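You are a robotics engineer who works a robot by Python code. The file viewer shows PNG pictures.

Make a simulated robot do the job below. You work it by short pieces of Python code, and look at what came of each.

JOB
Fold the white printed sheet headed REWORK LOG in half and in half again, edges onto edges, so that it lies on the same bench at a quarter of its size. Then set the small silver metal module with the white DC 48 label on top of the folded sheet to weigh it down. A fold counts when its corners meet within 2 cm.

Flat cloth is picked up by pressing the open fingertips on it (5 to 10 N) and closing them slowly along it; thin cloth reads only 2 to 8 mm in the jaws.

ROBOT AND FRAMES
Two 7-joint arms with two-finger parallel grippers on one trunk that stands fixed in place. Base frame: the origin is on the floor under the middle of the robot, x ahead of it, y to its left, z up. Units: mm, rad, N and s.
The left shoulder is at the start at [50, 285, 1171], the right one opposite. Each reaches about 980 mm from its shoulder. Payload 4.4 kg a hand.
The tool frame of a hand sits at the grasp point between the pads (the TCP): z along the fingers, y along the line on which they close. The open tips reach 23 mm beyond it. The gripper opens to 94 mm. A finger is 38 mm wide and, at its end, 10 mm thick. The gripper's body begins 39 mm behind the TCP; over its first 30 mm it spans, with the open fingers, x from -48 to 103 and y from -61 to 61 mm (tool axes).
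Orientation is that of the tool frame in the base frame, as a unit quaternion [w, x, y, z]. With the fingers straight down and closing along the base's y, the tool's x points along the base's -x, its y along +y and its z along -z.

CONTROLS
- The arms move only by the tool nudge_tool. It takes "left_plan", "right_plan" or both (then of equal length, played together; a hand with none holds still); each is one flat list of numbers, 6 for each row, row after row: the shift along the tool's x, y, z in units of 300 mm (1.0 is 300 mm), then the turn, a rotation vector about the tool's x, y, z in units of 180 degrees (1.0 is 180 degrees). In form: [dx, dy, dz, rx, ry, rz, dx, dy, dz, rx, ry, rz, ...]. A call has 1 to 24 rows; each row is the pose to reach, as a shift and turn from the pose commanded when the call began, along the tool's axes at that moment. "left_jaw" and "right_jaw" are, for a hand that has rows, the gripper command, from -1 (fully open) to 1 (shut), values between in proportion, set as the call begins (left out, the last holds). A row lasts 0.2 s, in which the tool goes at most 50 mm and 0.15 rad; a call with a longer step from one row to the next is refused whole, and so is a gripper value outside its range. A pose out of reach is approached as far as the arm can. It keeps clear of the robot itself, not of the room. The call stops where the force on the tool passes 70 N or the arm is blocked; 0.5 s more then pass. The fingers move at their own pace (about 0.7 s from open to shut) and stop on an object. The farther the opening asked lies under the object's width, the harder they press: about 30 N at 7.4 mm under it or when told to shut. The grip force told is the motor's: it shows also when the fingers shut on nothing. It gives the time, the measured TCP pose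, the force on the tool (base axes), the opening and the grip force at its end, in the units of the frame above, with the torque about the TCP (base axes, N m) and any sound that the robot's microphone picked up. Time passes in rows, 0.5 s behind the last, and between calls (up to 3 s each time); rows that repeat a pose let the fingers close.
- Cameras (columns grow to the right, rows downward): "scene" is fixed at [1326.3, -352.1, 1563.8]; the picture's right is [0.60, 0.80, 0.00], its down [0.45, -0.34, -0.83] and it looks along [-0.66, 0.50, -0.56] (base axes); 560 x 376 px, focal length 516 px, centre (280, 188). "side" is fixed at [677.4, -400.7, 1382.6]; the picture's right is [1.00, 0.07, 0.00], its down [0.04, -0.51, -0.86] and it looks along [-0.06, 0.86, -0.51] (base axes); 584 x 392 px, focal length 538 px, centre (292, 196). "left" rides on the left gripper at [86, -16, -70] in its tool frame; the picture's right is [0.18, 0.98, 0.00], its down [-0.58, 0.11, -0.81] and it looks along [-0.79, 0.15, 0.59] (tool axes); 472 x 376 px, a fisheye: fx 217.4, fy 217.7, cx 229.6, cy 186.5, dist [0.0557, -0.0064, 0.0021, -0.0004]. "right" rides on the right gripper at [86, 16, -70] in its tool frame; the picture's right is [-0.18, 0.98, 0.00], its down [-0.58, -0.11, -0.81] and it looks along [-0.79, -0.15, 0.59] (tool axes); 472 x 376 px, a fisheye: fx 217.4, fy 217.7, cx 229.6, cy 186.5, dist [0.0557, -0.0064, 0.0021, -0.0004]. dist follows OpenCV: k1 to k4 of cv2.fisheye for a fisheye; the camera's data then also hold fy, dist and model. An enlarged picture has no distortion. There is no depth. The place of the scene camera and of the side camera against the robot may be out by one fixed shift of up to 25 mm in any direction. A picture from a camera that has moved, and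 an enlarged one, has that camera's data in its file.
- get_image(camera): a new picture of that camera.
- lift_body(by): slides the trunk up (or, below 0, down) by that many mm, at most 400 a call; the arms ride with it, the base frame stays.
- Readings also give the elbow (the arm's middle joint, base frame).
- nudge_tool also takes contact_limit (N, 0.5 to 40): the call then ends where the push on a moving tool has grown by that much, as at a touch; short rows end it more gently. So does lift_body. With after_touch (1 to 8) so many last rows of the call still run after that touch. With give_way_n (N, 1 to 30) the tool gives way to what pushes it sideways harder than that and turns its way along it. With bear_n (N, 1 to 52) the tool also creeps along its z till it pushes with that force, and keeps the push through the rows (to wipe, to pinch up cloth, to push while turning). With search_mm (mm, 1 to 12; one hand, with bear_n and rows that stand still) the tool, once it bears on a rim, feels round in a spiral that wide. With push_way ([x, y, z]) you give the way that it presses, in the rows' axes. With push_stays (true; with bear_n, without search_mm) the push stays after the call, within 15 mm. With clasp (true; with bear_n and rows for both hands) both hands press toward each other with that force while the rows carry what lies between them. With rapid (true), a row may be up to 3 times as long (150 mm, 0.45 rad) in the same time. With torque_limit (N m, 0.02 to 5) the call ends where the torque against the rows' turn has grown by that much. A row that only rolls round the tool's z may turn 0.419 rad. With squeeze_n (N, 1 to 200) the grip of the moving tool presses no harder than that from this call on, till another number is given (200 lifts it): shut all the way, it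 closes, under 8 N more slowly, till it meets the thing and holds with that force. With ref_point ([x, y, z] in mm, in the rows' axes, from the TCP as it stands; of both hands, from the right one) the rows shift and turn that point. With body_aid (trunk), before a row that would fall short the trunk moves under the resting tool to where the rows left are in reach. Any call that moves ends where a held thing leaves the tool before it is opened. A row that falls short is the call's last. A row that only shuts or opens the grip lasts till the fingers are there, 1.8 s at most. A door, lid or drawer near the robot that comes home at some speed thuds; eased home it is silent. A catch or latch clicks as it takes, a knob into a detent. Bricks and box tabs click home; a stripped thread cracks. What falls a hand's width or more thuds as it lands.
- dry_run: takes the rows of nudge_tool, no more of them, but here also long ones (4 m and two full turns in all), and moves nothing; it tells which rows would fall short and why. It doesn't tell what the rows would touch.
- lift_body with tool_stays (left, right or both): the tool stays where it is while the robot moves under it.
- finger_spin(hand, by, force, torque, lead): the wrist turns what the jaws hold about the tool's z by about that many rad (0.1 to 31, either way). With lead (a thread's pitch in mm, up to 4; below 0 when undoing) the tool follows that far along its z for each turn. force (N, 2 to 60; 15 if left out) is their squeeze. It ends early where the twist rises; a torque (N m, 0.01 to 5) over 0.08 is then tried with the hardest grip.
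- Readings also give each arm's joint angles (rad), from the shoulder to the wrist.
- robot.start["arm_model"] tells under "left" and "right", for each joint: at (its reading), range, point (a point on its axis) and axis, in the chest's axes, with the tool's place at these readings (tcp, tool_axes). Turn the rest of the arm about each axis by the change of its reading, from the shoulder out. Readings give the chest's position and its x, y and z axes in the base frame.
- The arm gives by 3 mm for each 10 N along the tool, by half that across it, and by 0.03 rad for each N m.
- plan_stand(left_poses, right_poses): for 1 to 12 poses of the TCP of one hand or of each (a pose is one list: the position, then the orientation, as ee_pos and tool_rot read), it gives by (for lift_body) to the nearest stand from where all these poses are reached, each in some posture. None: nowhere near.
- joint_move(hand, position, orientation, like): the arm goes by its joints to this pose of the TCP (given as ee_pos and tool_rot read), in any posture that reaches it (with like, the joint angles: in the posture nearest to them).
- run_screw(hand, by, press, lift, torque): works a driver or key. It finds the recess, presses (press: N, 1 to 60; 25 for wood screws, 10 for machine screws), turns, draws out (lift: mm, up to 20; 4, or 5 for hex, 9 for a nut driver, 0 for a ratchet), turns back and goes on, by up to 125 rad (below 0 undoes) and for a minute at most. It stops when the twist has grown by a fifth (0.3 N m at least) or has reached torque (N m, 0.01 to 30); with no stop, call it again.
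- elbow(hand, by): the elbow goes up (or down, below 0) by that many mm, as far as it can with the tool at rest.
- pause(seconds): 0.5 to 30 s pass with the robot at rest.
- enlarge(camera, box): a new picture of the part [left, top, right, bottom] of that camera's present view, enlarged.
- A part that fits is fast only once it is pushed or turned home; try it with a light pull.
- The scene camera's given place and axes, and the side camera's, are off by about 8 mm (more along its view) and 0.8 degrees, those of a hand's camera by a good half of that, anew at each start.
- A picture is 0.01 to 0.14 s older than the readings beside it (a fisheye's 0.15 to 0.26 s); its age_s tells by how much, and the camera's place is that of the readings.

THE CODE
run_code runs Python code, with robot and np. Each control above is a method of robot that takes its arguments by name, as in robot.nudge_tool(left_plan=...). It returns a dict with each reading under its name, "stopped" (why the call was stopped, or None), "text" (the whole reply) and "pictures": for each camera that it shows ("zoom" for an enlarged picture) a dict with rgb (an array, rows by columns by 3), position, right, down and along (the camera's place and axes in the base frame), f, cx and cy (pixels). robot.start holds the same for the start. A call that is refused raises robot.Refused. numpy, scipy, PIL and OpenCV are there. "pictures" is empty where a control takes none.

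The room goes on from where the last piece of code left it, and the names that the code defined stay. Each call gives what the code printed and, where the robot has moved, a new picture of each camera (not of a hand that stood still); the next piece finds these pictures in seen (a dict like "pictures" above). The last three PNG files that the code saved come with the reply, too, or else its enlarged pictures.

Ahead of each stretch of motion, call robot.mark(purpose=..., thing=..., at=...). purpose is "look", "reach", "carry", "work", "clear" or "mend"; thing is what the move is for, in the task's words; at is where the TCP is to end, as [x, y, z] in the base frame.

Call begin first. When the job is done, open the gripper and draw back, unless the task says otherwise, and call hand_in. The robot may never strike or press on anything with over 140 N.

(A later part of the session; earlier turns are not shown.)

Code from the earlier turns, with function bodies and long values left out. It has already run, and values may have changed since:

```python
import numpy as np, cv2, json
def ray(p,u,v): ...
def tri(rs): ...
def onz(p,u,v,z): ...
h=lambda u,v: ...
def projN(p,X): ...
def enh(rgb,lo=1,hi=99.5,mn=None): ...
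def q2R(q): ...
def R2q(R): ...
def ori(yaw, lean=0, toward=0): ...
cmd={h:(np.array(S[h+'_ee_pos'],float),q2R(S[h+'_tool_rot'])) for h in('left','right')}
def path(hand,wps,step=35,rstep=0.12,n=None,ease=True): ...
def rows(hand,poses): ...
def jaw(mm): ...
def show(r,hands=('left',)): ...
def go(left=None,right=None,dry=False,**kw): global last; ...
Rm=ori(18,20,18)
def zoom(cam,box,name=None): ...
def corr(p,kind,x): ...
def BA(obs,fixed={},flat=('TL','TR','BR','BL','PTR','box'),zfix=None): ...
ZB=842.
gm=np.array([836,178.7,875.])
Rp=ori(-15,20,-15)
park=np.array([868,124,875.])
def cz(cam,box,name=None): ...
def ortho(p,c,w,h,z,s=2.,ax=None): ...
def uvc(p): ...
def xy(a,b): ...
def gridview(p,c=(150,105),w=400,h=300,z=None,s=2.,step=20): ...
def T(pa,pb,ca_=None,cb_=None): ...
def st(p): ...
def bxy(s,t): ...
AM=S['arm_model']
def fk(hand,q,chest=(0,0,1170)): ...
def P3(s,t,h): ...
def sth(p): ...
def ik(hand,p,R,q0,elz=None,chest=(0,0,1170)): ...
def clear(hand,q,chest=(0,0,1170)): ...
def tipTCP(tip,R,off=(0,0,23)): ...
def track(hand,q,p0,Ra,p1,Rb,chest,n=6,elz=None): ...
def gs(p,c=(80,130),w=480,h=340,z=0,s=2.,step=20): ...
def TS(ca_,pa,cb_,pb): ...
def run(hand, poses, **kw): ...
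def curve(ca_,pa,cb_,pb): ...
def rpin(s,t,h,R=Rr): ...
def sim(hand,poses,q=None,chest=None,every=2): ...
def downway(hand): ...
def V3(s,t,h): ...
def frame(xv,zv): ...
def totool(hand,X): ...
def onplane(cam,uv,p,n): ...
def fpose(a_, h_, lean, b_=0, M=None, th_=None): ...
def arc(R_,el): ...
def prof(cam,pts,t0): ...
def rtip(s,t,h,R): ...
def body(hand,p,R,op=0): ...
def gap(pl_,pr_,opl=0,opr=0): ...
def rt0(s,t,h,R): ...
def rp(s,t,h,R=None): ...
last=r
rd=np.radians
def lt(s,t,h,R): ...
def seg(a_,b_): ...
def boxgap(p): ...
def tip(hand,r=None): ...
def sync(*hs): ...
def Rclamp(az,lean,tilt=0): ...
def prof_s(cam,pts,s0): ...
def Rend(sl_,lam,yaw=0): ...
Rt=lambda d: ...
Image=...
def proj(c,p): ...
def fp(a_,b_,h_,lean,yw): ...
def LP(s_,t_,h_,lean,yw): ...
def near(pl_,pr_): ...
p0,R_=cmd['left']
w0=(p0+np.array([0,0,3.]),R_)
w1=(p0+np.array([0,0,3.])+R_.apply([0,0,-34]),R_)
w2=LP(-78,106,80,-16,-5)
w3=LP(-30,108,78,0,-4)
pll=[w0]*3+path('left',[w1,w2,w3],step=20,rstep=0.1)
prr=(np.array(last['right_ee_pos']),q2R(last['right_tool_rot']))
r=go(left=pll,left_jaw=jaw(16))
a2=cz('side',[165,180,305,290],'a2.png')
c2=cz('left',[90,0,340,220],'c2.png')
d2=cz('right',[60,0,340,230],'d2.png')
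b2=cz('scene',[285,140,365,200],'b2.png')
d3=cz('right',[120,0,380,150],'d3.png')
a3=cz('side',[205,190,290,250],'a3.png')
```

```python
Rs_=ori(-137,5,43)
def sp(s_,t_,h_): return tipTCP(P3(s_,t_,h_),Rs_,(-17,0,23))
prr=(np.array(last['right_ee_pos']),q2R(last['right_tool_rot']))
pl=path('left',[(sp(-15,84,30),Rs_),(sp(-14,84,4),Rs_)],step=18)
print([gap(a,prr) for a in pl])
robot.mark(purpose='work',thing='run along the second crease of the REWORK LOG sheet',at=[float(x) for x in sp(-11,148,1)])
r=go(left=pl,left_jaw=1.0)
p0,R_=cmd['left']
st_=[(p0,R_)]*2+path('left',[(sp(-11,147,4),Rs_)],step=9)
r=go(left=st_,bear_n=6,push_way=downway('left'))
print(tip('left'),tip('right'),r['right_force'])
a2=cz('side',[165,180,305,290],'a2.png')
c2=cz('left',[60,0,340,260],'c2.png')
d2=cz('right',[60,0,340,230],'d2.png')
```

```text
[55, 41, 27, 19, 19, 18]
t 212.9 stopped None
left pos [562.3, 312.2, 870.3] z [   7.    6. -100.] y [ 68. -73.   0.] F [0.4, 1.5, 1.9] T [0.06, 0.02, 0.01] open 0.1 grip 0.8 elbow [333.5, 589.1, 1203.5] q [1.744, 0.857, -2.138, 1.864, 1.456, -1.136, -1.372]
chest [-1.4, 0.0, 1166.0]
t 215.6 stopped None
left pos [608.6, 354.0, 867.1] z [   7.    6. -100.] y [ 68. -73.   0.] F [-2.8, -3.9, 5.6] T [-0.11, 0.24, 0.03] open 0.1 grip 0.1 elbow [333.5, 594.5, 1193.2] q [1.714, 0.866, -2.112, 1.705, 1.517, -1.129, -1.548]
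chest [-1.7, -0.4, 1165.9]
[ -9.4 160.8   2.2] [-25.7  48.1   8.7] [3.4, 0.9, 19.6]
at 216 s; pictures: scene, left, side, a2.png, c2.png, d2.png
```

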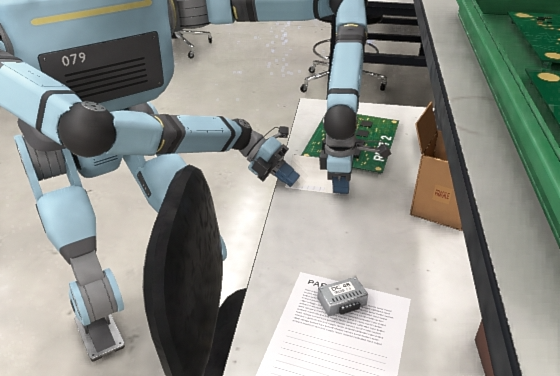

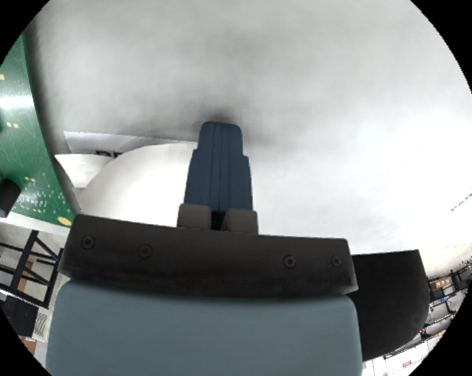

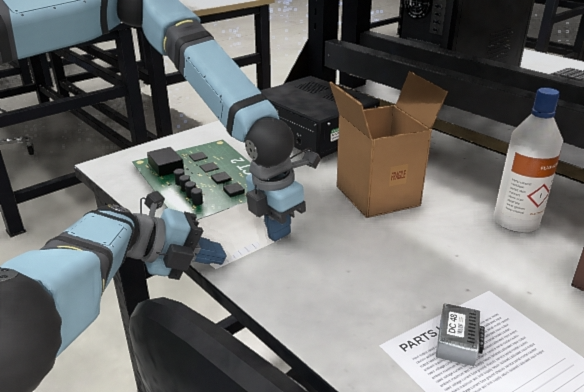

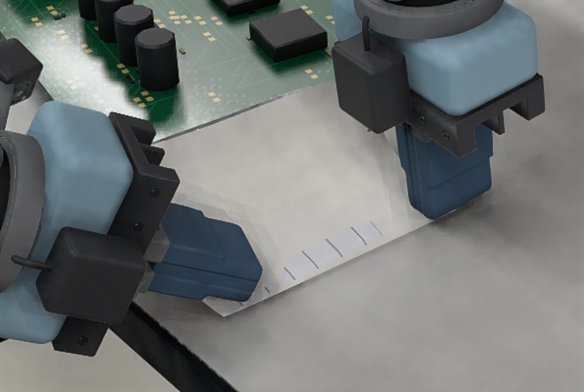

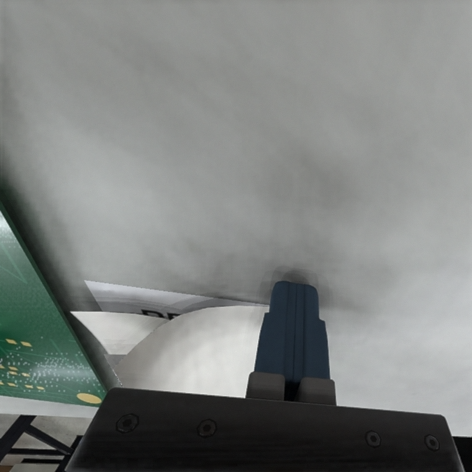

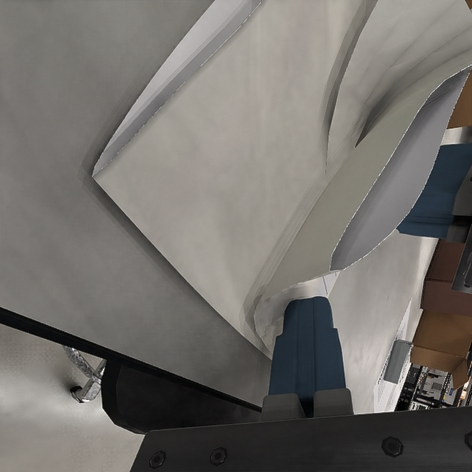

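```python
b2=cz('scene',[275,140,365,205],'b2.png')
d3=cz('right',[180,0,400,170],'d3.png')
c3=cz('left',[50,120,230,240],'c3.png')
```

```text
at 216 s; pictures: b2.png, d3.png, c3.png
```

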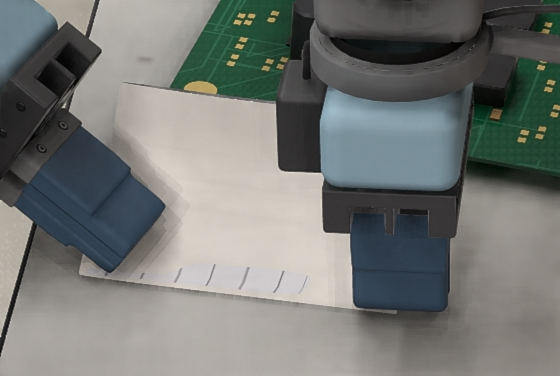

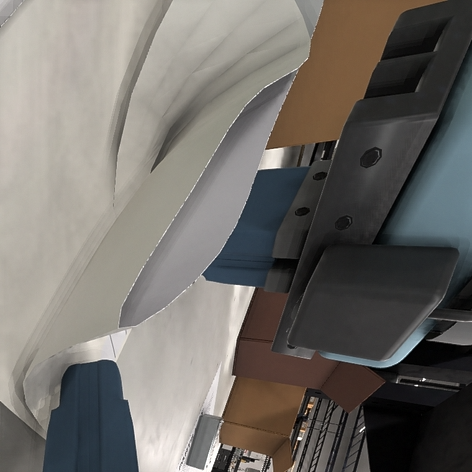

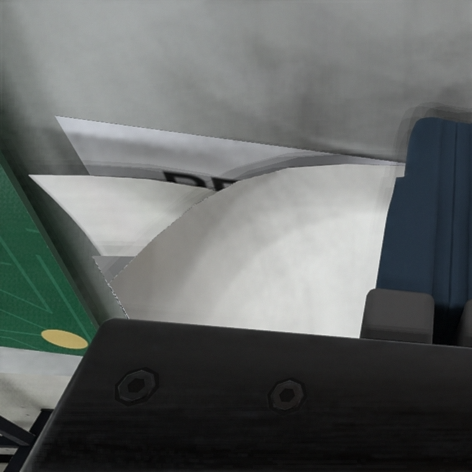

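```python
print('near',TS(d3,(119,327),b2,(123,83)))
print('A',sth(onz(c3,55,116,ZB+1)),'spend',sth(onz(d2,92,177,ZB+2)))
print('edge');curve(b2,[(160,88),(200,93),(240,97),(275,101)],d3,[(119,327),(160,305),(205,272),(235,225),(260,160),(285,100),(300,68)])
a4=cz('side',[415,290,505,380],'a4.png')
b4=cz('scene',[305,260,385,330],'b4.png')
a5=cz('side',[140,140,230,215],'a5.png')
b5=cz('scene',[310,105,370,165])
print(AM['left']['range'])
```

```text
near (array([-97.3,  29.5,  43.5]), 0.1)
A [-109.5  162.1    1. ] spend [-116.5   28.     2. ]
edge
(160, 88) [-88.8  46.8  47.9] 0.0
(200, 93) [-84.7  64.7  49.6] 0.0
(240, 97) [-84.7  82.   49.3] 0.0
(275, 101) [-84.   97.1  49.2] 0.0
[[-1.15192, 2.96706], [-0.40143, 2.56563], [-2.56563, 2.56563], [0.03491, 2.51327], [-2.86234, 2.86234], [-2.00713, 2.00713], [-3.00197, 3.00197]]
at 216 s; pictures: a4.png, b4.png, a5.png
```

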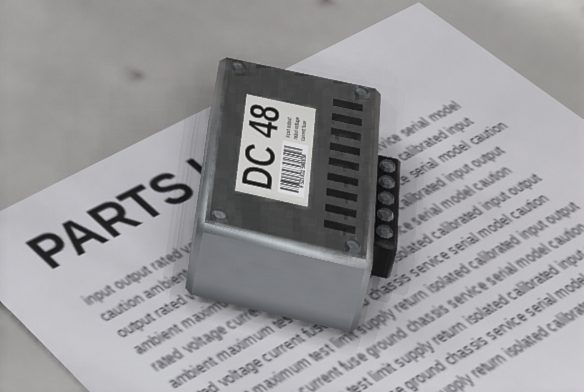

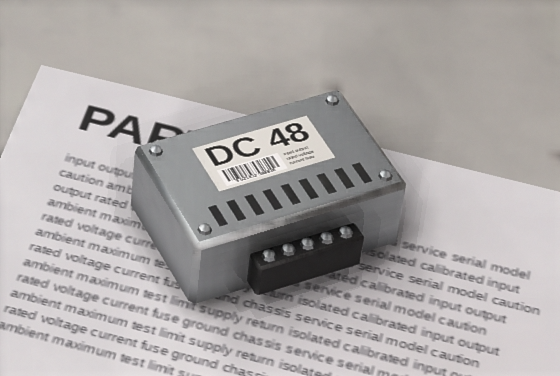

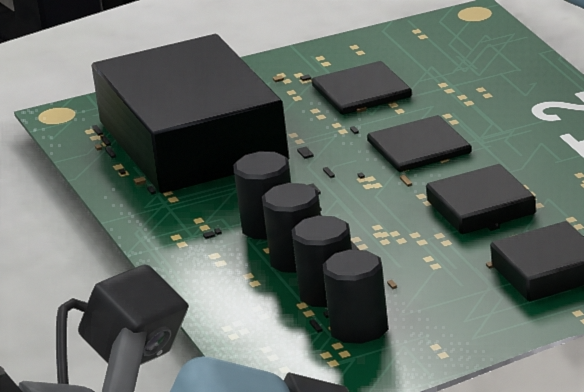

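```python
Image.fromarray(b5['rgb']).save('b5.png')
sc_=[]
for pa,pb in [((219,215),(155,150)),((239,67),(332,99)),((361,92),(384,174)),((352,246),(204,229))]:
    x,e=tri([ray(a4,*pa),ray(b4,*pb)]);sc_.append(x);print(x.round(1),round(e[0],1))
sc_=np.array(sc_);mc=sc_.mean(0);ax=(sc_[1]-sc_[0]+sc_[2]-sc_[3]);print(mc,np.degrees(np.arctan2(ax[1],ax[0])))
print(park,np.round(Rp.as_matrix(),2))
ch=last['chest position'];q0=np.array(last['left_joint angles'])
for ln in (20,16,12,8):
    R_=ori(-15,ln,-15);p=np.array([mc[0],mc[1],875.])
    q,e=ik('left',p,R_,np.array([1.3,0.0,-1.6,0.5,1.6,-1.0,0.]),None,ch);print(ln,round(e,1),q.round(2))
    rr=robot.plan_stand(left_poses=[[*map(float,p),*map(float,R2q(R_))]]);print(rr['text'][:200])
```

```text
[844.3  95.5 872.3] 0.0
[861.6 161.  872.4] 0.0
[898.  151.  872.7] 0.2
[881.2  85.7 872.2] 0.1
[871.3 123.3 872.4] 75.36841938088298
[868. 124. 875.] [[-0.9  0.3  0.3]
 [ 0.2  1.  -0.1]
 [-0.3  0.  -0.9]]
20 0.0 [ 1.4  0.1 -1.7  0.6  1.5 -1.   0.3]
by: None
16 0.0 [ 1.4  0.1 -1.7  0.5  1.5 -1.1  0.2]
by: None
12 0.0 [ 1.4 -0.  -1.6  0.3  1.6 -1.2  0.1]
by: None
8 4.9 [ 1.4 -0.1 -1.6  0.1  1.6 -1.3 -0. ]
by: None
at 216 s; pictures: scene, side, b5.png
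```

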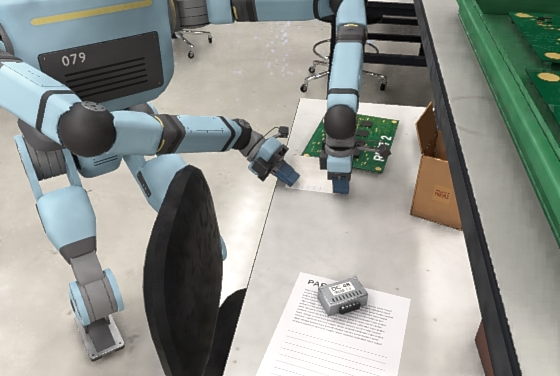

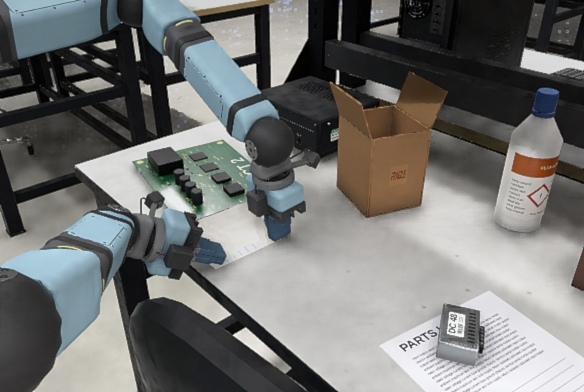

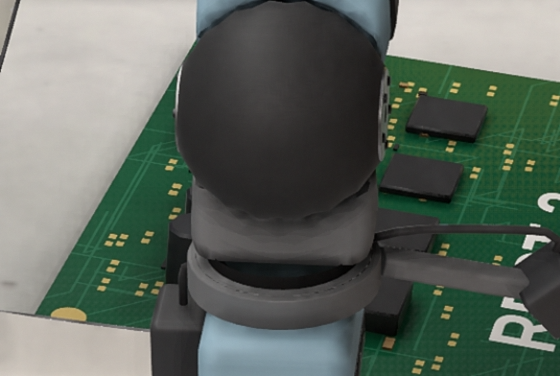

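```python
sync('left')
p0,R_=cmd['left']
for ln in (15,17,20):
    Rg=ori(-14.6,ln,-14.6)
    g_=np.array([871.3,123.3,875.])-np.array([np.cos(rd(-14.6)),np.sin(rd(-14.6)),0])*(15*np.tan(rd(ln)))
    pre=g_+Rg.apply([0,0,-50])
    wps=[(p0+np.array([3,-3,35.]),R_),(P3(50,160,95),ori(-118,5,20)),(P3(230,170,105),ori(-45,ln,-14)),(pre,Rg),(g_,Rg)]
    pl=path('left',wps,step=35,rstep=0.13)
    print(ln,len(pl),g_.round(1))
    go(left=pl[:24] if len(pl)<=24 else pl[len(pl)-24:],dry=True)
print(sth(onz(a5,357,328,ZB+7)),sth(onz(a5,352,267,ZB+36)),sth(onz(a5,352,267,ZB+40)))
print([boxgap(p) for p in pl])
```

```text
15 21 [867.4 124.3 875. ]
every row is in reach
17 21 [866.9 124.5 875. ]
every row is in reach
20 21 [866.  124.7 875. ]
every row is in reach
[-197.7  106.7    7. ] [-192.8  104.7   36. ] [-186.7  101.3   40. ]
[70, 63, 56, 51, 52, 55, 60, 66, 74, 85, 96, 110, 124, 135, 148, 166, 185, 203, 215, 217, 219]
at 216 s; pictures: scene, side
```

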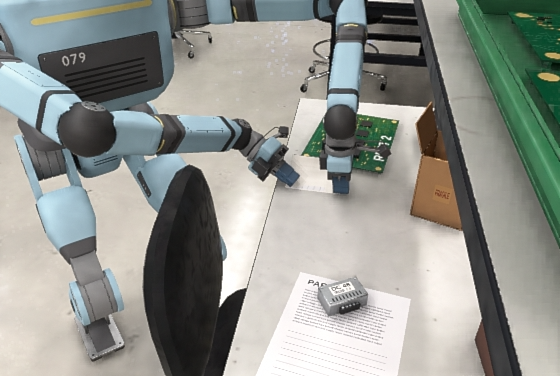

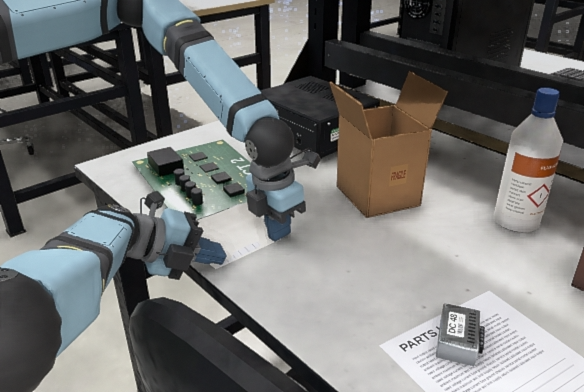

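```python
ln=16
Rg=ori(-14.6,ln,-14.6)
g_=np.array([871.3,123.3,876.])-np.array([np.cos(rd(-14.6)),np.sin(rd(-14.6)),0])*(14*np.tan(rd(ln)))
pre=g_+Rg.apply([0,0,-48])
wps=[(p0+np.array([3,-3,35.]),R_),(P3(50,160,95),ori(-118,5,20)),(P3(230,170,100),ori(-45,ln,-14)),(pre,Rg)]
pl=path('left',wps,step=35,rstep=0.13)
robot.mark(purpose='reach',thing='silver DC 48 module',at=[float(x) for x in g_])
r=go(left=pl[:4])
sync('left')
pl=path('left',wps[2:],step=35,rstep=0.13)
print(len(pl),[boxgap(p) for p in pl][:6])
r=go(left=pl,left_jaw=-1.0)
print(tip('left'),tip('right'),r['right_force'])
a2=cz('side',[165,180,305,290],'a2.png')
b2=cz('scene',[275,135,365,200],'b2.png')
c2=cz('left',[130,60,340,260],'c2.png')
```

```text
t 216.7 stopped None
left pos [648.6, 314.7, 934.4] z [   8.    4. -100.] y [ 87. -48.   5.] F [0.6, 0.0, -0.2] T [-0.03, -0.01, -0.01] open 0.1 grip 0.1 elbow [353.0, 568.7, 1218.0] q [1.775, 0.778, -2.037, 1.628, 1.62, -1.22, -1.255]
chest [-2.2, -0.1, 1165.0]
16 [53, 56, 60, 65, 71, 80]
t 220.6 stopped None
left pos [856.4, 126.1, 927.4] z [ 27.  -8. -96.] y [26. 97. -0.] F [0.6, -1.1, -0.9] T [0.02, 0.05, 0.02] open 94.0 grip 0.1 elbow [468.4, 325.8, 1162.6] q [1.56, 0.145, -1.894, 0.716, 1.724, -1.077, 0.316]
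chest [-0.2, -0.5, 1173.5]
[332.6 176.1  63.3] [-25.6  48.1   8.8] [0.9, 0.9, 16.0]
at 221 s; pictures: scene, left, side, a2.png, b2.png, c2.png
```

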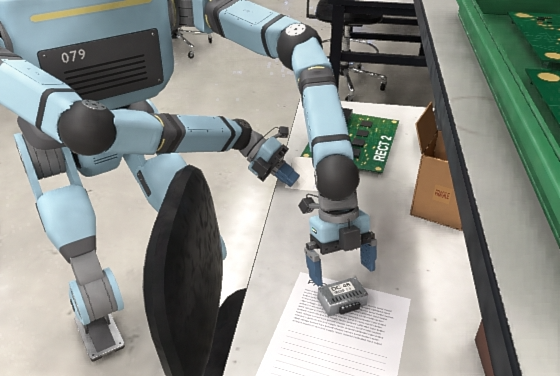

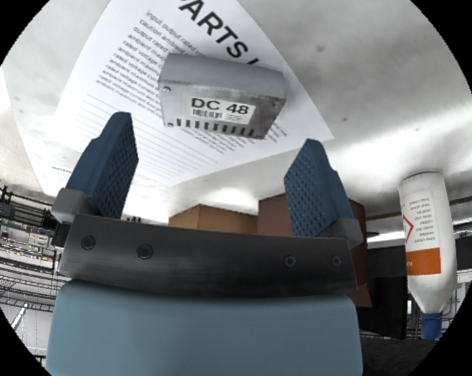

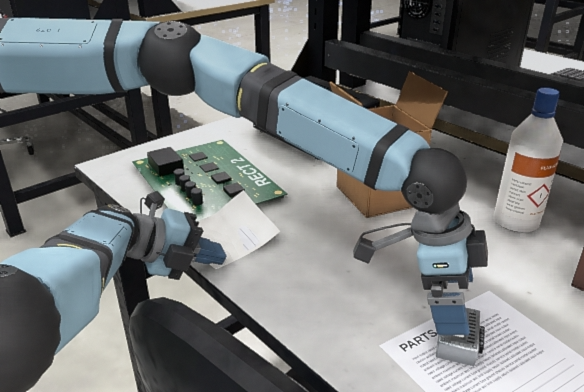

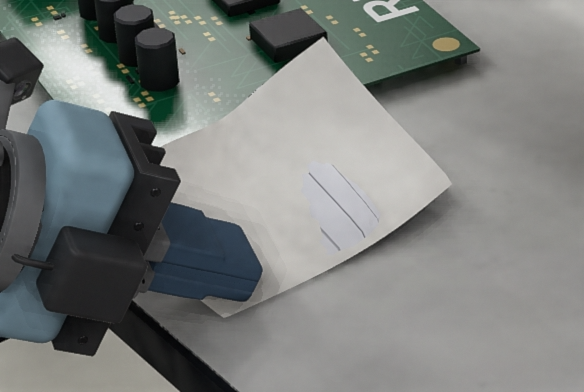

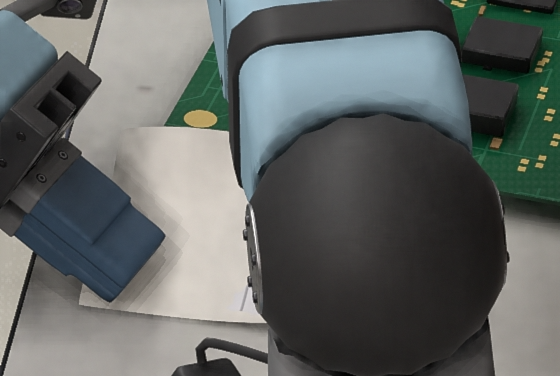

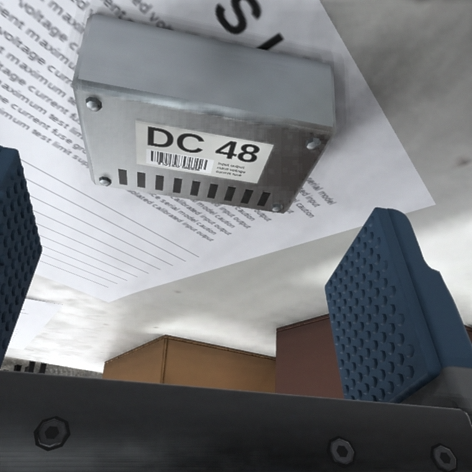

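```python
pts=np.array([onz(c2,*p,872.4) for p in [(93,103),(313,145),(279,208),(104,180)]]);print(pts.round(1),pts.mean(0))
sync('left')
pL,RL=cmd['left'];print(RL.inv().apply(pts.mean(0)-pL),Rg.inv().apply(pts.mean(0)-g_))
dy=Rg.inv().apply(pts.mean(0)-g_)[1]
assert abs(dy)<4
g2=g_+Rg.apply([0,dy/2,0])
r=go(left=path('left',[(g2,Rg)],n=4))
print(np.array(r['left_ee_pos'])-g2)
c2=cz('left',[100,40,380,280],'c2.png')
```

```text
[[843.8  94.7 872.4]
 [862.2 160.6 872.4]
 [898.4 151.7 872.4]
 [880.1  85.  872.4]] [871.1 123.  872.4]
[ 1.2  1.  57. ] [-2.8 -0.3  4.5]
t 223.0 stopped None
left pos [866.9, 127.1, 871.9] z [ 26.  -7. -96.] y [25. 97. -0.] F [0.2, 0.0, -1.3] T [-0.02, 0.03, -0.04] open 94.0 grip 0.2 elbow [468.7, 294.7, 1123.7] q [1.459, 0.065, -1.862, 0.532, 1.714, -1.051, 0.229]
chest [-0.6, -0.8, 1173.0]
[-0.5  2.9 -4.1]
at 223 s; pictures: scene, left, side, c2.png
```

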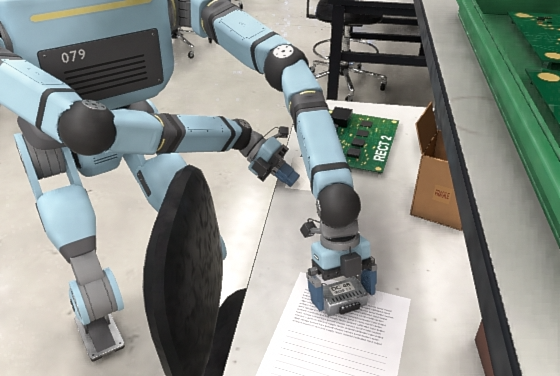

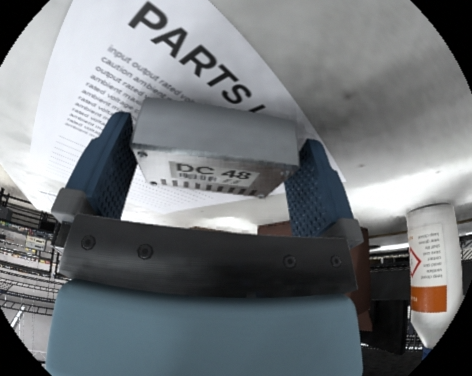

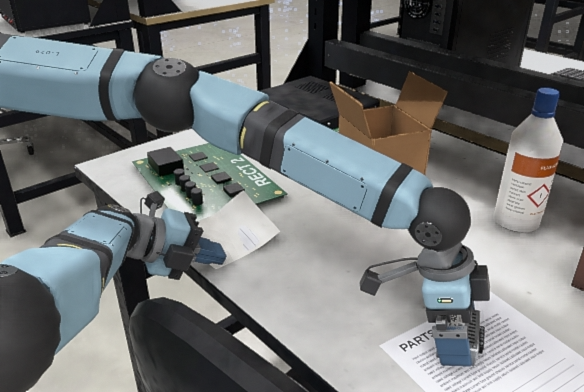

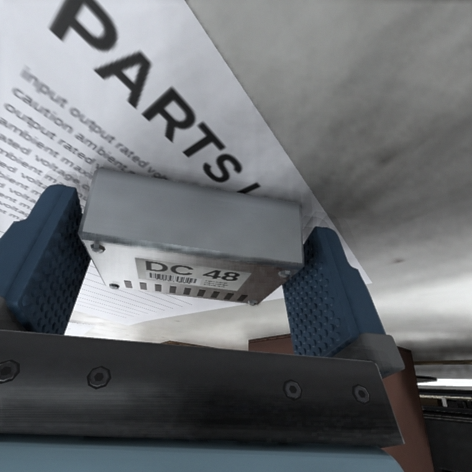

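```python
p0,R_=cmd['left']
p1=p0+np.array([-0.3,-2.7,4.5])
r=go(left=[(p1,R_)],left_jaw=jaw(87))
r=go(left=[(p1,R_)]*4,left_jaw=1.0,squeeze_n=25)
gr=dict(r)
print(r['left_opening'],r['left_ee_pos'],r['left_force'])
c2=cz('left',[100,40,380,280],'c2.png')
```

```text
t 224.0 stopped None
left pos [867.2, 122.1, 877.5] z [ 27.  -7. -96.] y [24. 97.  0.] F [0.4, -0.5, 0.0] T [0.04, 0.03, -0.01] open 87.0 grip 0.0 elbow [467.1, 292.5, 1123.3] q [1.464, 0.063, -1.862, 0.538, 1.709, -1.054, 0.246]
chest [-0.6, -0.8, 1173.0]
t 225.4 stopped None
left pos [865.6, 122.7, 877.0] z [ 26.  -6. -96.] y [24. 97.  0.] F [0.1, -0.5, 0.5] T [-0.04, 0.06, -0.03] open 79.6 grip 23.6 elbow [465.6, 288.7, 1121.3] q [1.466, 0.059, -1.864, 0.536, 1.707, -1.063, 0.246]
chest [-0.7, -0.8, 1173.0]
79.6 [865.6, 122.7, 877.0] [0.1, -0.5, 0.5]
at 225 s; pictures: scene, left, side, c2.png
```

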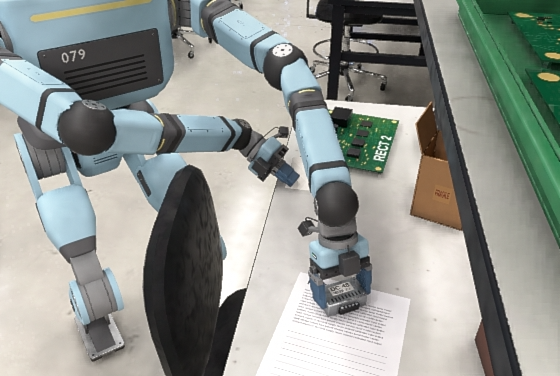

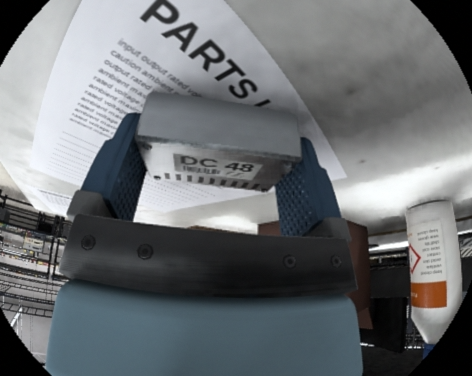

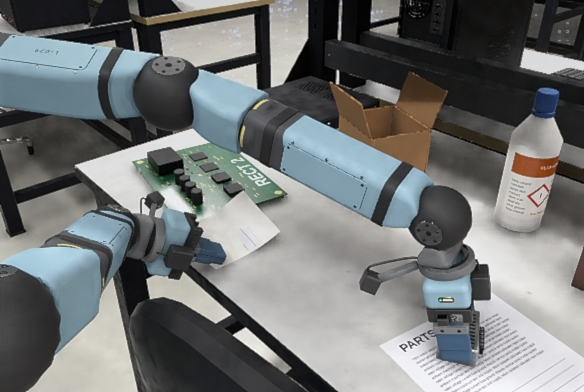

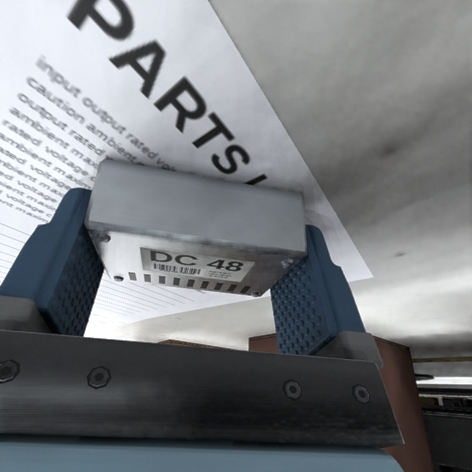

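```python
Rm_=ori(-48,16,-48)
def mp(s_,t_,hb,R_=Rm_,az=-48):
    c_=P3(s_,t_,hb+35.);return (c_-5.5*np.array([np.cos(rd(az)),np.sin(rd(az)),0]),R_)
p0,R_=cmd['left']
off=p0-np.array(last['left_ee_pos']);print(off)
w=[(p0+np.array([-4,1,30.]),R_),mp(250,165,48,ori(-24,16,-24),-24),mp(40,122,42)]
pa_=path('left',w,step=32,rstep=0.12)
keep=cmd['left'];cmd['left']=pa_[-1]
pb_=path('left',[mp(-25,117,30),mp(-60,116,17),mp(-76,116,9)],step=16,ease=False)
cmd['left']=keep
pl=pa_[:-1]+pb_
print(len(pl),[round(np.linalg.norm(a[0]-b[0])) for a,b in zip([keep]+pl,pl)])
prr=(np.array(last['right_ee_pos']),q2R(last['right_tool_rot']))
print([gap(a,prr,80,0) for a in pl],gap(mp(-79,115,0),prr,80,0),gap(mp(-79,115,0),prr,90,0))
Bd=body('left',*mp(-79,115,0),90);q=np.array([sth(x) for x in Bd]);m=q[:,0]<-150;print('lowest over board',q[m][np.argmin(q[m][:,2])])
go(left=pl,dry=True)
```

```text
[ 1.5 -1.2  3.5]
19 [19, 19, 30, 38, 32, 30, 30, 30, 31, 31, 31, 31, 15, 15, 15, 15, 15, 15, 15]
[255, 247, 221, 186, 155, 128, 105, 87, 76, 66, 55, 40, 34, 28, 22, 21, 20, 17, 20] 21 21
lowest over board [-201.2   87.4   59.2]
every row is in reach
at 225 s; pictures: scene, side
```

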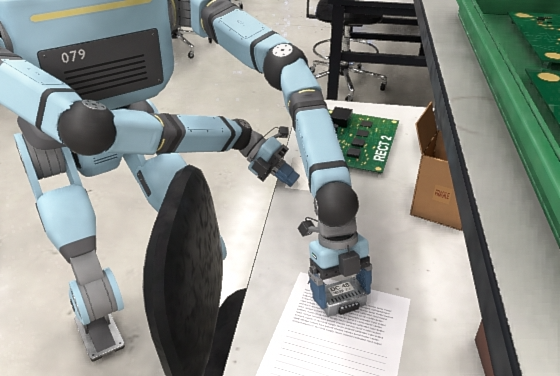

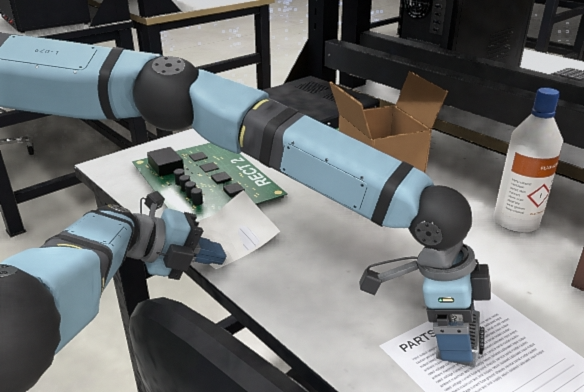

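```python
sync('left')
p0,R_=cmd['left']
w=[(p0+np.array([-4,1,32.]),R_),mp(250,165,50,ori(-24,16,-24),-24),mp(40,122,43)]
pa_=path('left',w,step=32,rstep=0.12)
keep=cmd['left'];cmd['left']=pa_[-1]
pb_=path('left',[mp(-25,118,31),mp(-55,117,20),mp(-68,117,14)],step=15,ease=False)
cmd['left']=keep
pl=pa_[:-1]+pb_
robot.mark(purpose='carry',thing='silver DC 48 module onto the folded sheet',at=[float(x) for x in mp(-79,115,0)[0]])
r=go(left=pl)
def mcen(r):
    p=np.array(r['left_ee_pos']);z=q2R(r['left_tool_rot']).apply([0,0,1]);z[2]=0;z/=np.linalg.norm(z)
    return sth(p+5.5*z-np.array([0,0,35.]))
print(mcen(r),tip('right'),r['right_force'])
a2=cz('side',[165,170,305,280],'a2.png')
b2=cz('scene',[275,135,365,200],'b2.png')
c2=cz('left',[60,0,400,260],'c2.png')
d2=cz('right',[60,0,340,230])
```

```text
t 227.8 stopped stopped in row 10 (left hand): the held thing left the tool; the commanded pose is now the measured one
left pos [696.7, 242.9, 925.1] z [ 23. -17. -96.] y [60. 80.  0.] F [0.7, -0.3, 0.0] T [-0.03, 0.06, 0.0] open 34.0 grip 0.0 elbow [385.0, 534.1, 1199.6] q [1.663, 0.684, -1.941, 1.532, 1.595, -0.986, 0.201]
chest [-1.5, -0.7, 1174.6]
[136.8 143.4  48.1] [-26.1  48.2   8.5] [0.8, -2.5, 18.9]
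at 228 s; pictures: scene, left, side, a2.png, b2.png, c2.png
```

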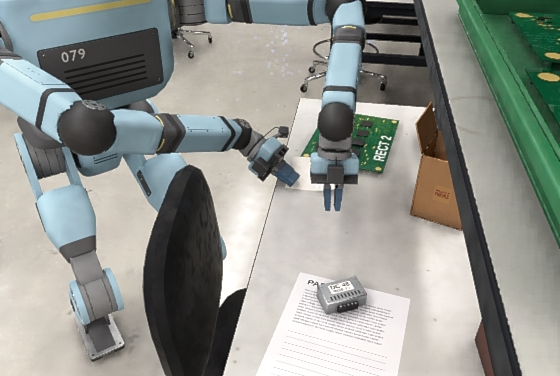

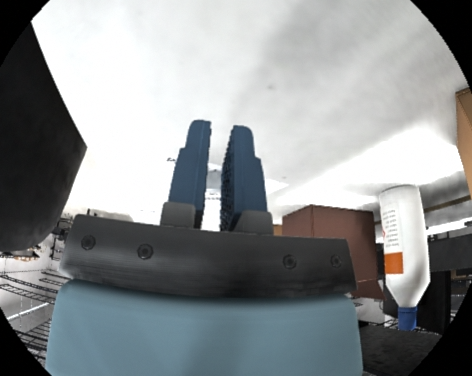

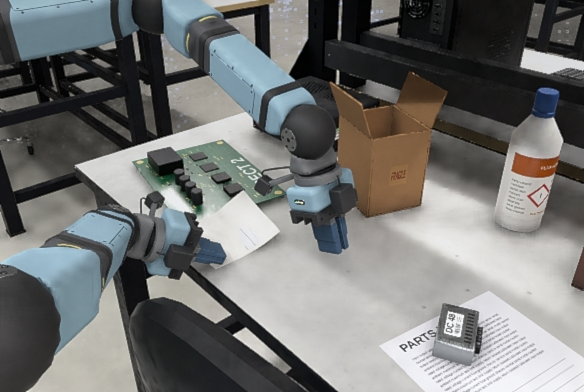

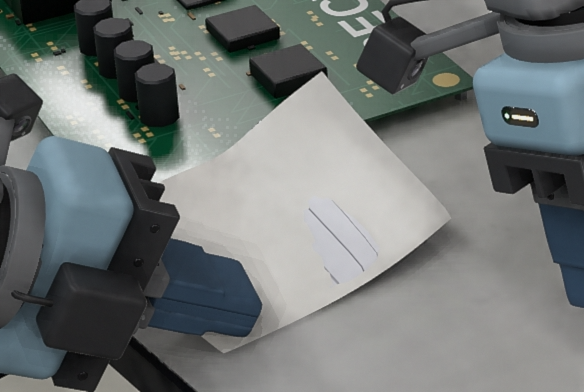

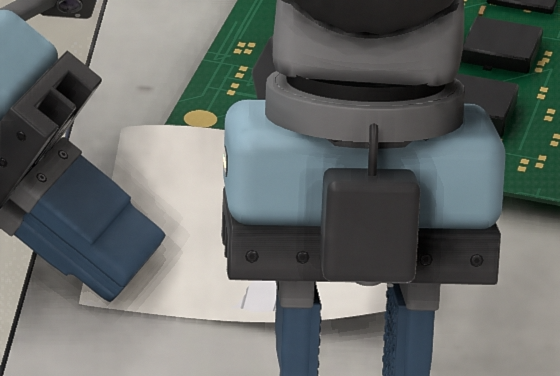

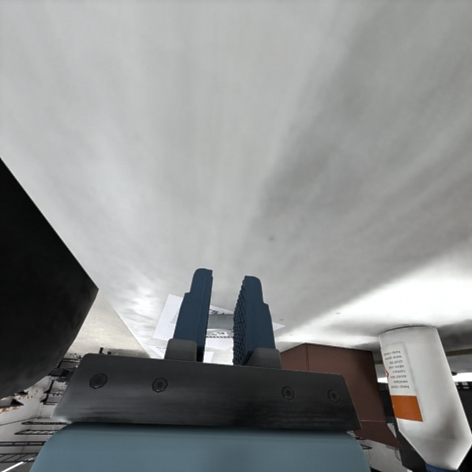

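```python
print(r['text'][-900:])
a4=cz('side',[415,290,505,380],'a4.png')
b4=cz('scene',[305,260,385,330],'b4.png')
print(sth(gm) if np.size(gm)==3 else gm, np.round(Rm.as_matrix(),2), park)
```

```text
t: [0.135, 0.315, 0.938, -0.043]
left_force: [0.7, -0.3, 0.0]
left_torque: [-0.03, 0.06, 0.0]
left_opening: 34.0
left_finger_force: 0.0
left_joint angles: [1.663, 0.684, -1.941, 1.532, 1.595, -0.986, 0.201]
left_elbow: [385.0, 534.1, 1199.6]
right_ee_pos: [500.8, 278.4, 861.8]
right_tool_rot: [0.259, 0.456, 0.733, 0.433]
right_force: [0.8, -2.5, 18.9]
right_still pressing with: 20
right_torque: [0.43, -0.11, -0.06]
right_opening: 0.0
right_finger_force: 0.1
right_joint angles: [1.398, -0.286, -2.005, 1.449, -2.857, 1.173, 0.267]
right_elbow: [436.8, -146.5, 1098.1]
left joints allow a turn about the tool's z of: [3.142, -2.793]
trunk travel left (down, up): [-261.0, 302.0]
chest position: [-1.5, -0.7, 1174.6]
chest axes: [[1.0, 0.0, 0.0018], [0.0, 1.0, 0.0003], [-0.0018, -0.0003, 1.0]]
stopped in row 10 (left hand): the held thing left the tool; the commanded pose is now the measured one
[275.3 195.7  33. ] [[-0.9 -0.3  0.3]
 [-0.3  0.9  0.1]
 [-0.3 -0.  -0.9]] [868. 124. 875.]
at 228 s; pictures: a4.png, b4.png
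```

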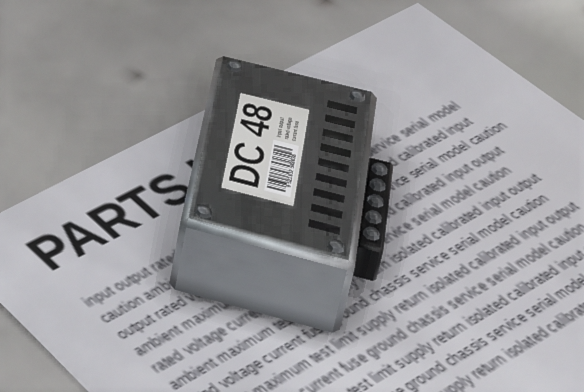

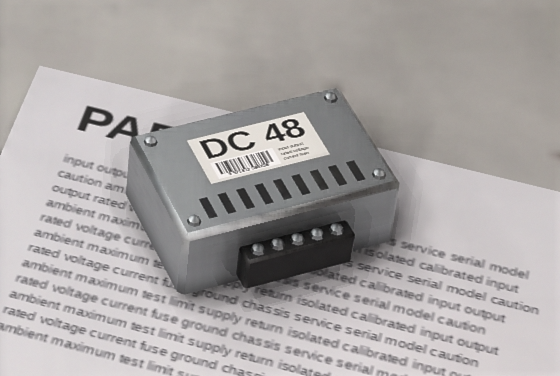

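```python
s2_=[]
for pa,pb in [((204,211),(151,141)),((234,64),(330,96)),((358,95),(378,173)),((335,245),(193,219))]:
    x,e=tri([ray(a4,*pa),ray(b4,*pb)]);s2_.append(x);print(x.round(1),round(e[0],1))
s2_=np.array(s2_);mc2=s2_.mean(0);ax=(s2_[1]-s2_[0]+s2_[2]-s2_[3]);print(mc2,np.degrees(np.arctan2(ax[1],ax[0])))
a5=cz('side',[425,295,495,375],'a5.png')
b5=cz('scene',[312,268,372,322],'b5.png')
print(gr['text'][:700])
```

```text
[840.2  97.1 872.1] 0.1
[860.2 161.5 872.8] 0.3
[896.7 149.5 872.9] 0.1
[876.1  85.2 872.7] 0.1
[868.3 123.3 872.6] 72.48343346094912
time_s: 225.4
left_ee_pos: [865.6, 122.7, 877.0]
left_tool_rot: [0.136, 0.122, 0.983, -0.015]
left_force: [0.1, -0.5, 0.5]
left_mean force: [0.22, -0.16, 0.53]
left_torque: [-0.04, 0.06, -0.03]
left_opening: 79.6
left_finger_force: 23.6
left_joint angles: [1.466, 0.059, -1.864, 0.536, 1.707, -1.063, 0.246]
left_elbow: [465.6, 288.7, 1121.3]
right_ee_pos: [501.0, 278.0, 861.7]
right_tool_rot: [0.259, 0.456, 0.733, 0.433]
right_force: [1.8, -1.2, 20.5]
right_mean force: [1.55, -0.85, 20.51]
right_still pressing with: 20
right_torque: [0.47, -0.13, -0.04]
right_opening: 0.0
right_finger_force: 0.0
right_joint angles: [1.401, -0.288, -2.007, 1.45, -2.854, 1.173, 0.267]
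right_elbow: [440.3, -149.
at 228 s; pictures: a5.png, b5.png
```

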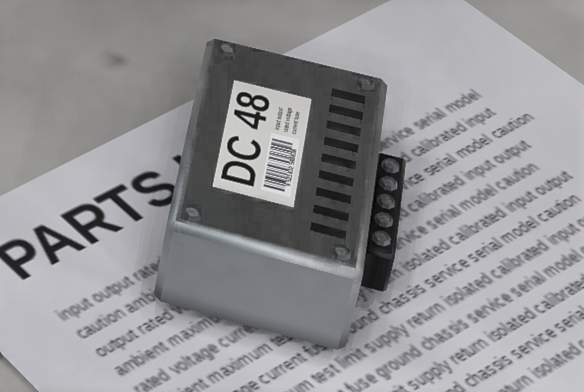

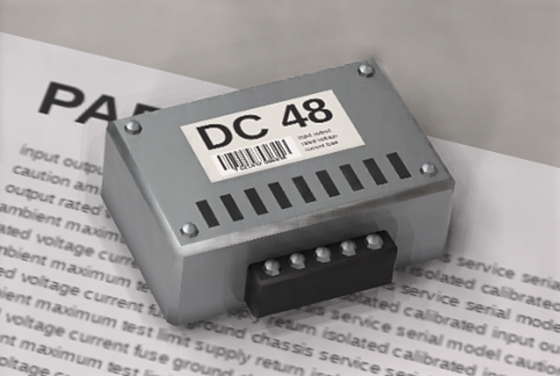

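```python
az=-17.5;ln=15
Rg=ori(az,ln,az);u_=np.array([np.cos(rd(az)),np.sin(rd(az)),0])
g_=np.array([868.3,123.3,872.])-u_*2.5
pre=g_+Rg.apply([0,0,-52])
pl=path('left',[(pre+np.array([-40,22,6.]),Rg),(pre,Rg),(g_+Rg.apply([0,0,-7]),Rg)],step=26,rstep=0.1)
print(len(pl),[sth(p+R_.apply([0,0,23])).round().tolist() for p,R_ in pl])
go(left=pl+[(g_,Rg)],dry=True)
```

```text
11 [[150.0, 144.0, 62.0], [174.0, 145.0, 63.0], [198.0, 147.0, 63.0], [222.0, 150.0, 64.0], [245.0, 154.0, 64.0], [268.0, 158.0, 64.0], [292.0, 164.0, 64.0], [318.0, 171.0, 61.0], [332.0, 176.0, 54.0], [338.0, 180.0, 31.0], [339.0, 180.0, 15.0]]
every row is in reach
at 228 s; pictures: scene, side
```

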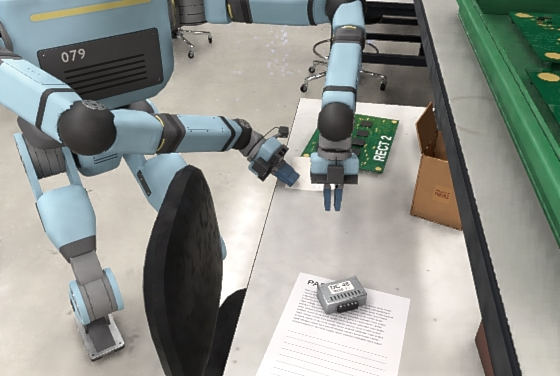

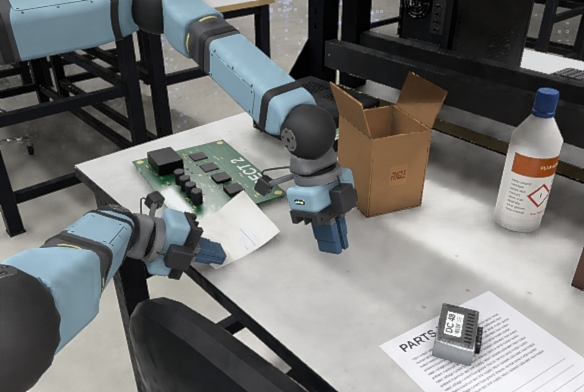

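```python
pa_=path('left',[(pre+np.array([-40,22,6.]),Rg),(pre,Rg)],step=28,rstep=0.1)
pl=pa_+[(g_+Rg.apply([0,0,-d]),Rg) for d in (44,32,20,10,4)]
robot.mark(purpose='mend',thing='silver DC 48 module, grip anew after it slipped',at=[float(x) for x in g_])
r=go(left=pl,left_jaw=-1.0,squeeze_n=200)
print(np.array(r['left_ee_pos'])-pl[-1][0], Rg.inv().apply(np.array(r['left_ee_pos'])-g_))
c2=cz('left',[100,40,380,280],'c2.png')
a5=cz('side',[410,270,510,380],'a5.png')
```

```text
t 231.6 stopped None
left pos [866.4, 125.7, 876.0] z [ 25.  -8. -97.] y [30. 95. -0.] F [-0.4, 0.7, 0.0] T [0.02, 0.0, -0.01] open 93.9 grip 0.0 elbow [463.6, 288.6, 1116.5] q [1.435, 0.052, -1.789, 0.494, 1.67, -1.087, 0.15]
chest [-1.3, -0.1, 1179.2]
[1.5 1.3 0.1] [-1.   1.7 -3.9]
at 232 s; pictures: scene, left, side, c2.png, a5.png
```

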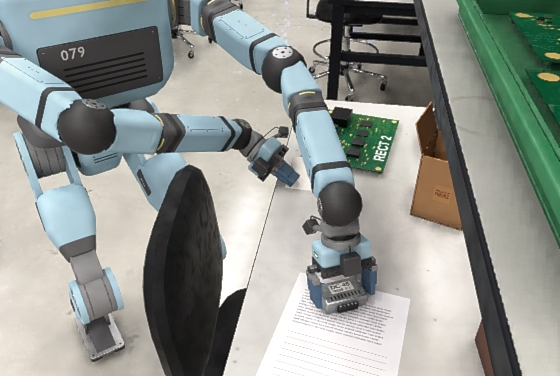

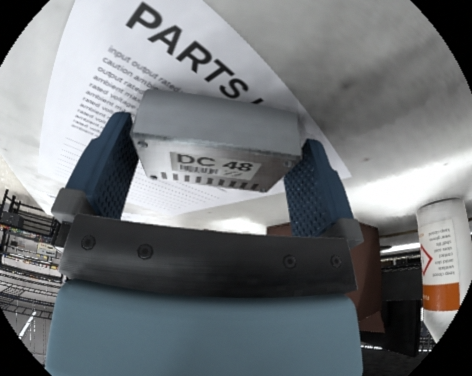

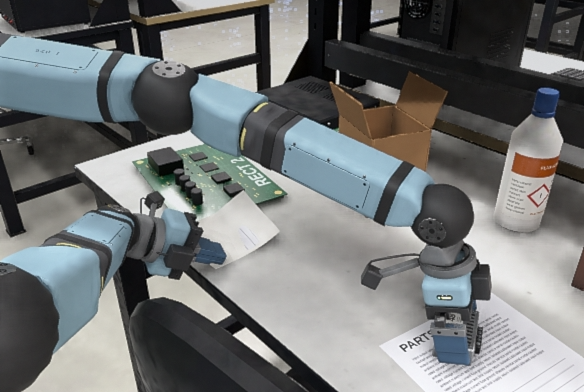

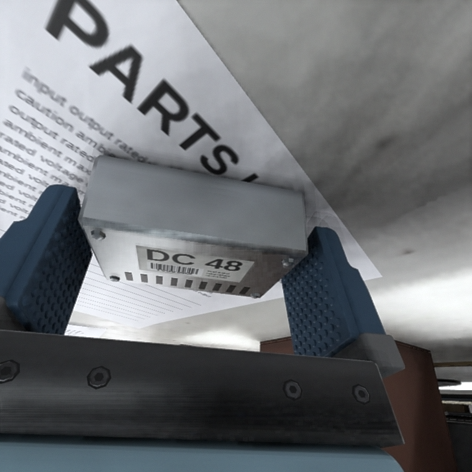

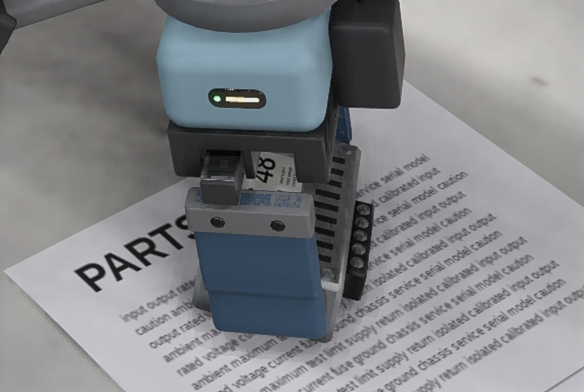

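```python
p0,R_=cmd['left']
p1=p0+R_.apply([0,-1.2,4.5])
r=go(left=[(p1,R_)],left_jaw=jaw(88))
r=go(left=[(p1,R_)]*3,left_jaw=1.0)
gr=dict(r);print(r['left_mean force'])
ups=[(p1+np.array([-d*0.2,0,d]),R_) for d in (2,5,9,13,16,16,16)]
r=go(left=ups)
print(r.get('left_mean force'))
c2=cz('left',[100,40,380,280],'c2.png')
a5=cz('side',[410,270,510,380],'a5.png')
```

```text
t 232.5 stopped None
left pos [866.5, 124.1, 872.2] z [ 25.  -8. -97.] y [30. 95. -0.] F [-0.2, 1.0, -0.2] T [0.0, -0.02, 0.02] open 88.0 grip 0.0 elbow [464.7, 285.5, 1112.8] q [1.429, 0.045, -1.787, 0.482, 1.667, -1.082, 0.147]
chest [-1.2, -0.2, 1179.2]
t 233.9 stopped None
left pos [866.5, 123.5, 871.9] z [ 25.  -8. -96.] y [30. 95.  0.] F [0.0, -0.5, -0.2] T [-0.02, 0.02, 0.01] open 79.7 grip 30.1 elbow [465.2, 284.3, 1114.0] q [1.429, 0.051, -1.789, 0.492, 1.663, -1.079, 0.152]
chest [-1.0, -0.2, 1179.2]
[0.16, -0.01, 0.45]
t 235.5 stopped None
left pos [863.9, 124.4, 888.5] z [ 25.  -8. -96.] y [30. 95.  0.] F [0.8, 0.4, -1.8] T [0.01, 0.0, 0.04] open 79.7 grip 29.8 elbow [465.6, 300.1, 1126.3] q [1.454, 0.082, -1.785, 0.56, 1.651, -1.094, 0.19]
chest [-1.1, -0.2, 1179.2]
[-0.09, -0.35, -0.99]
at 236 s; pictures: scene, left, side, c2.png, a5.png
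```

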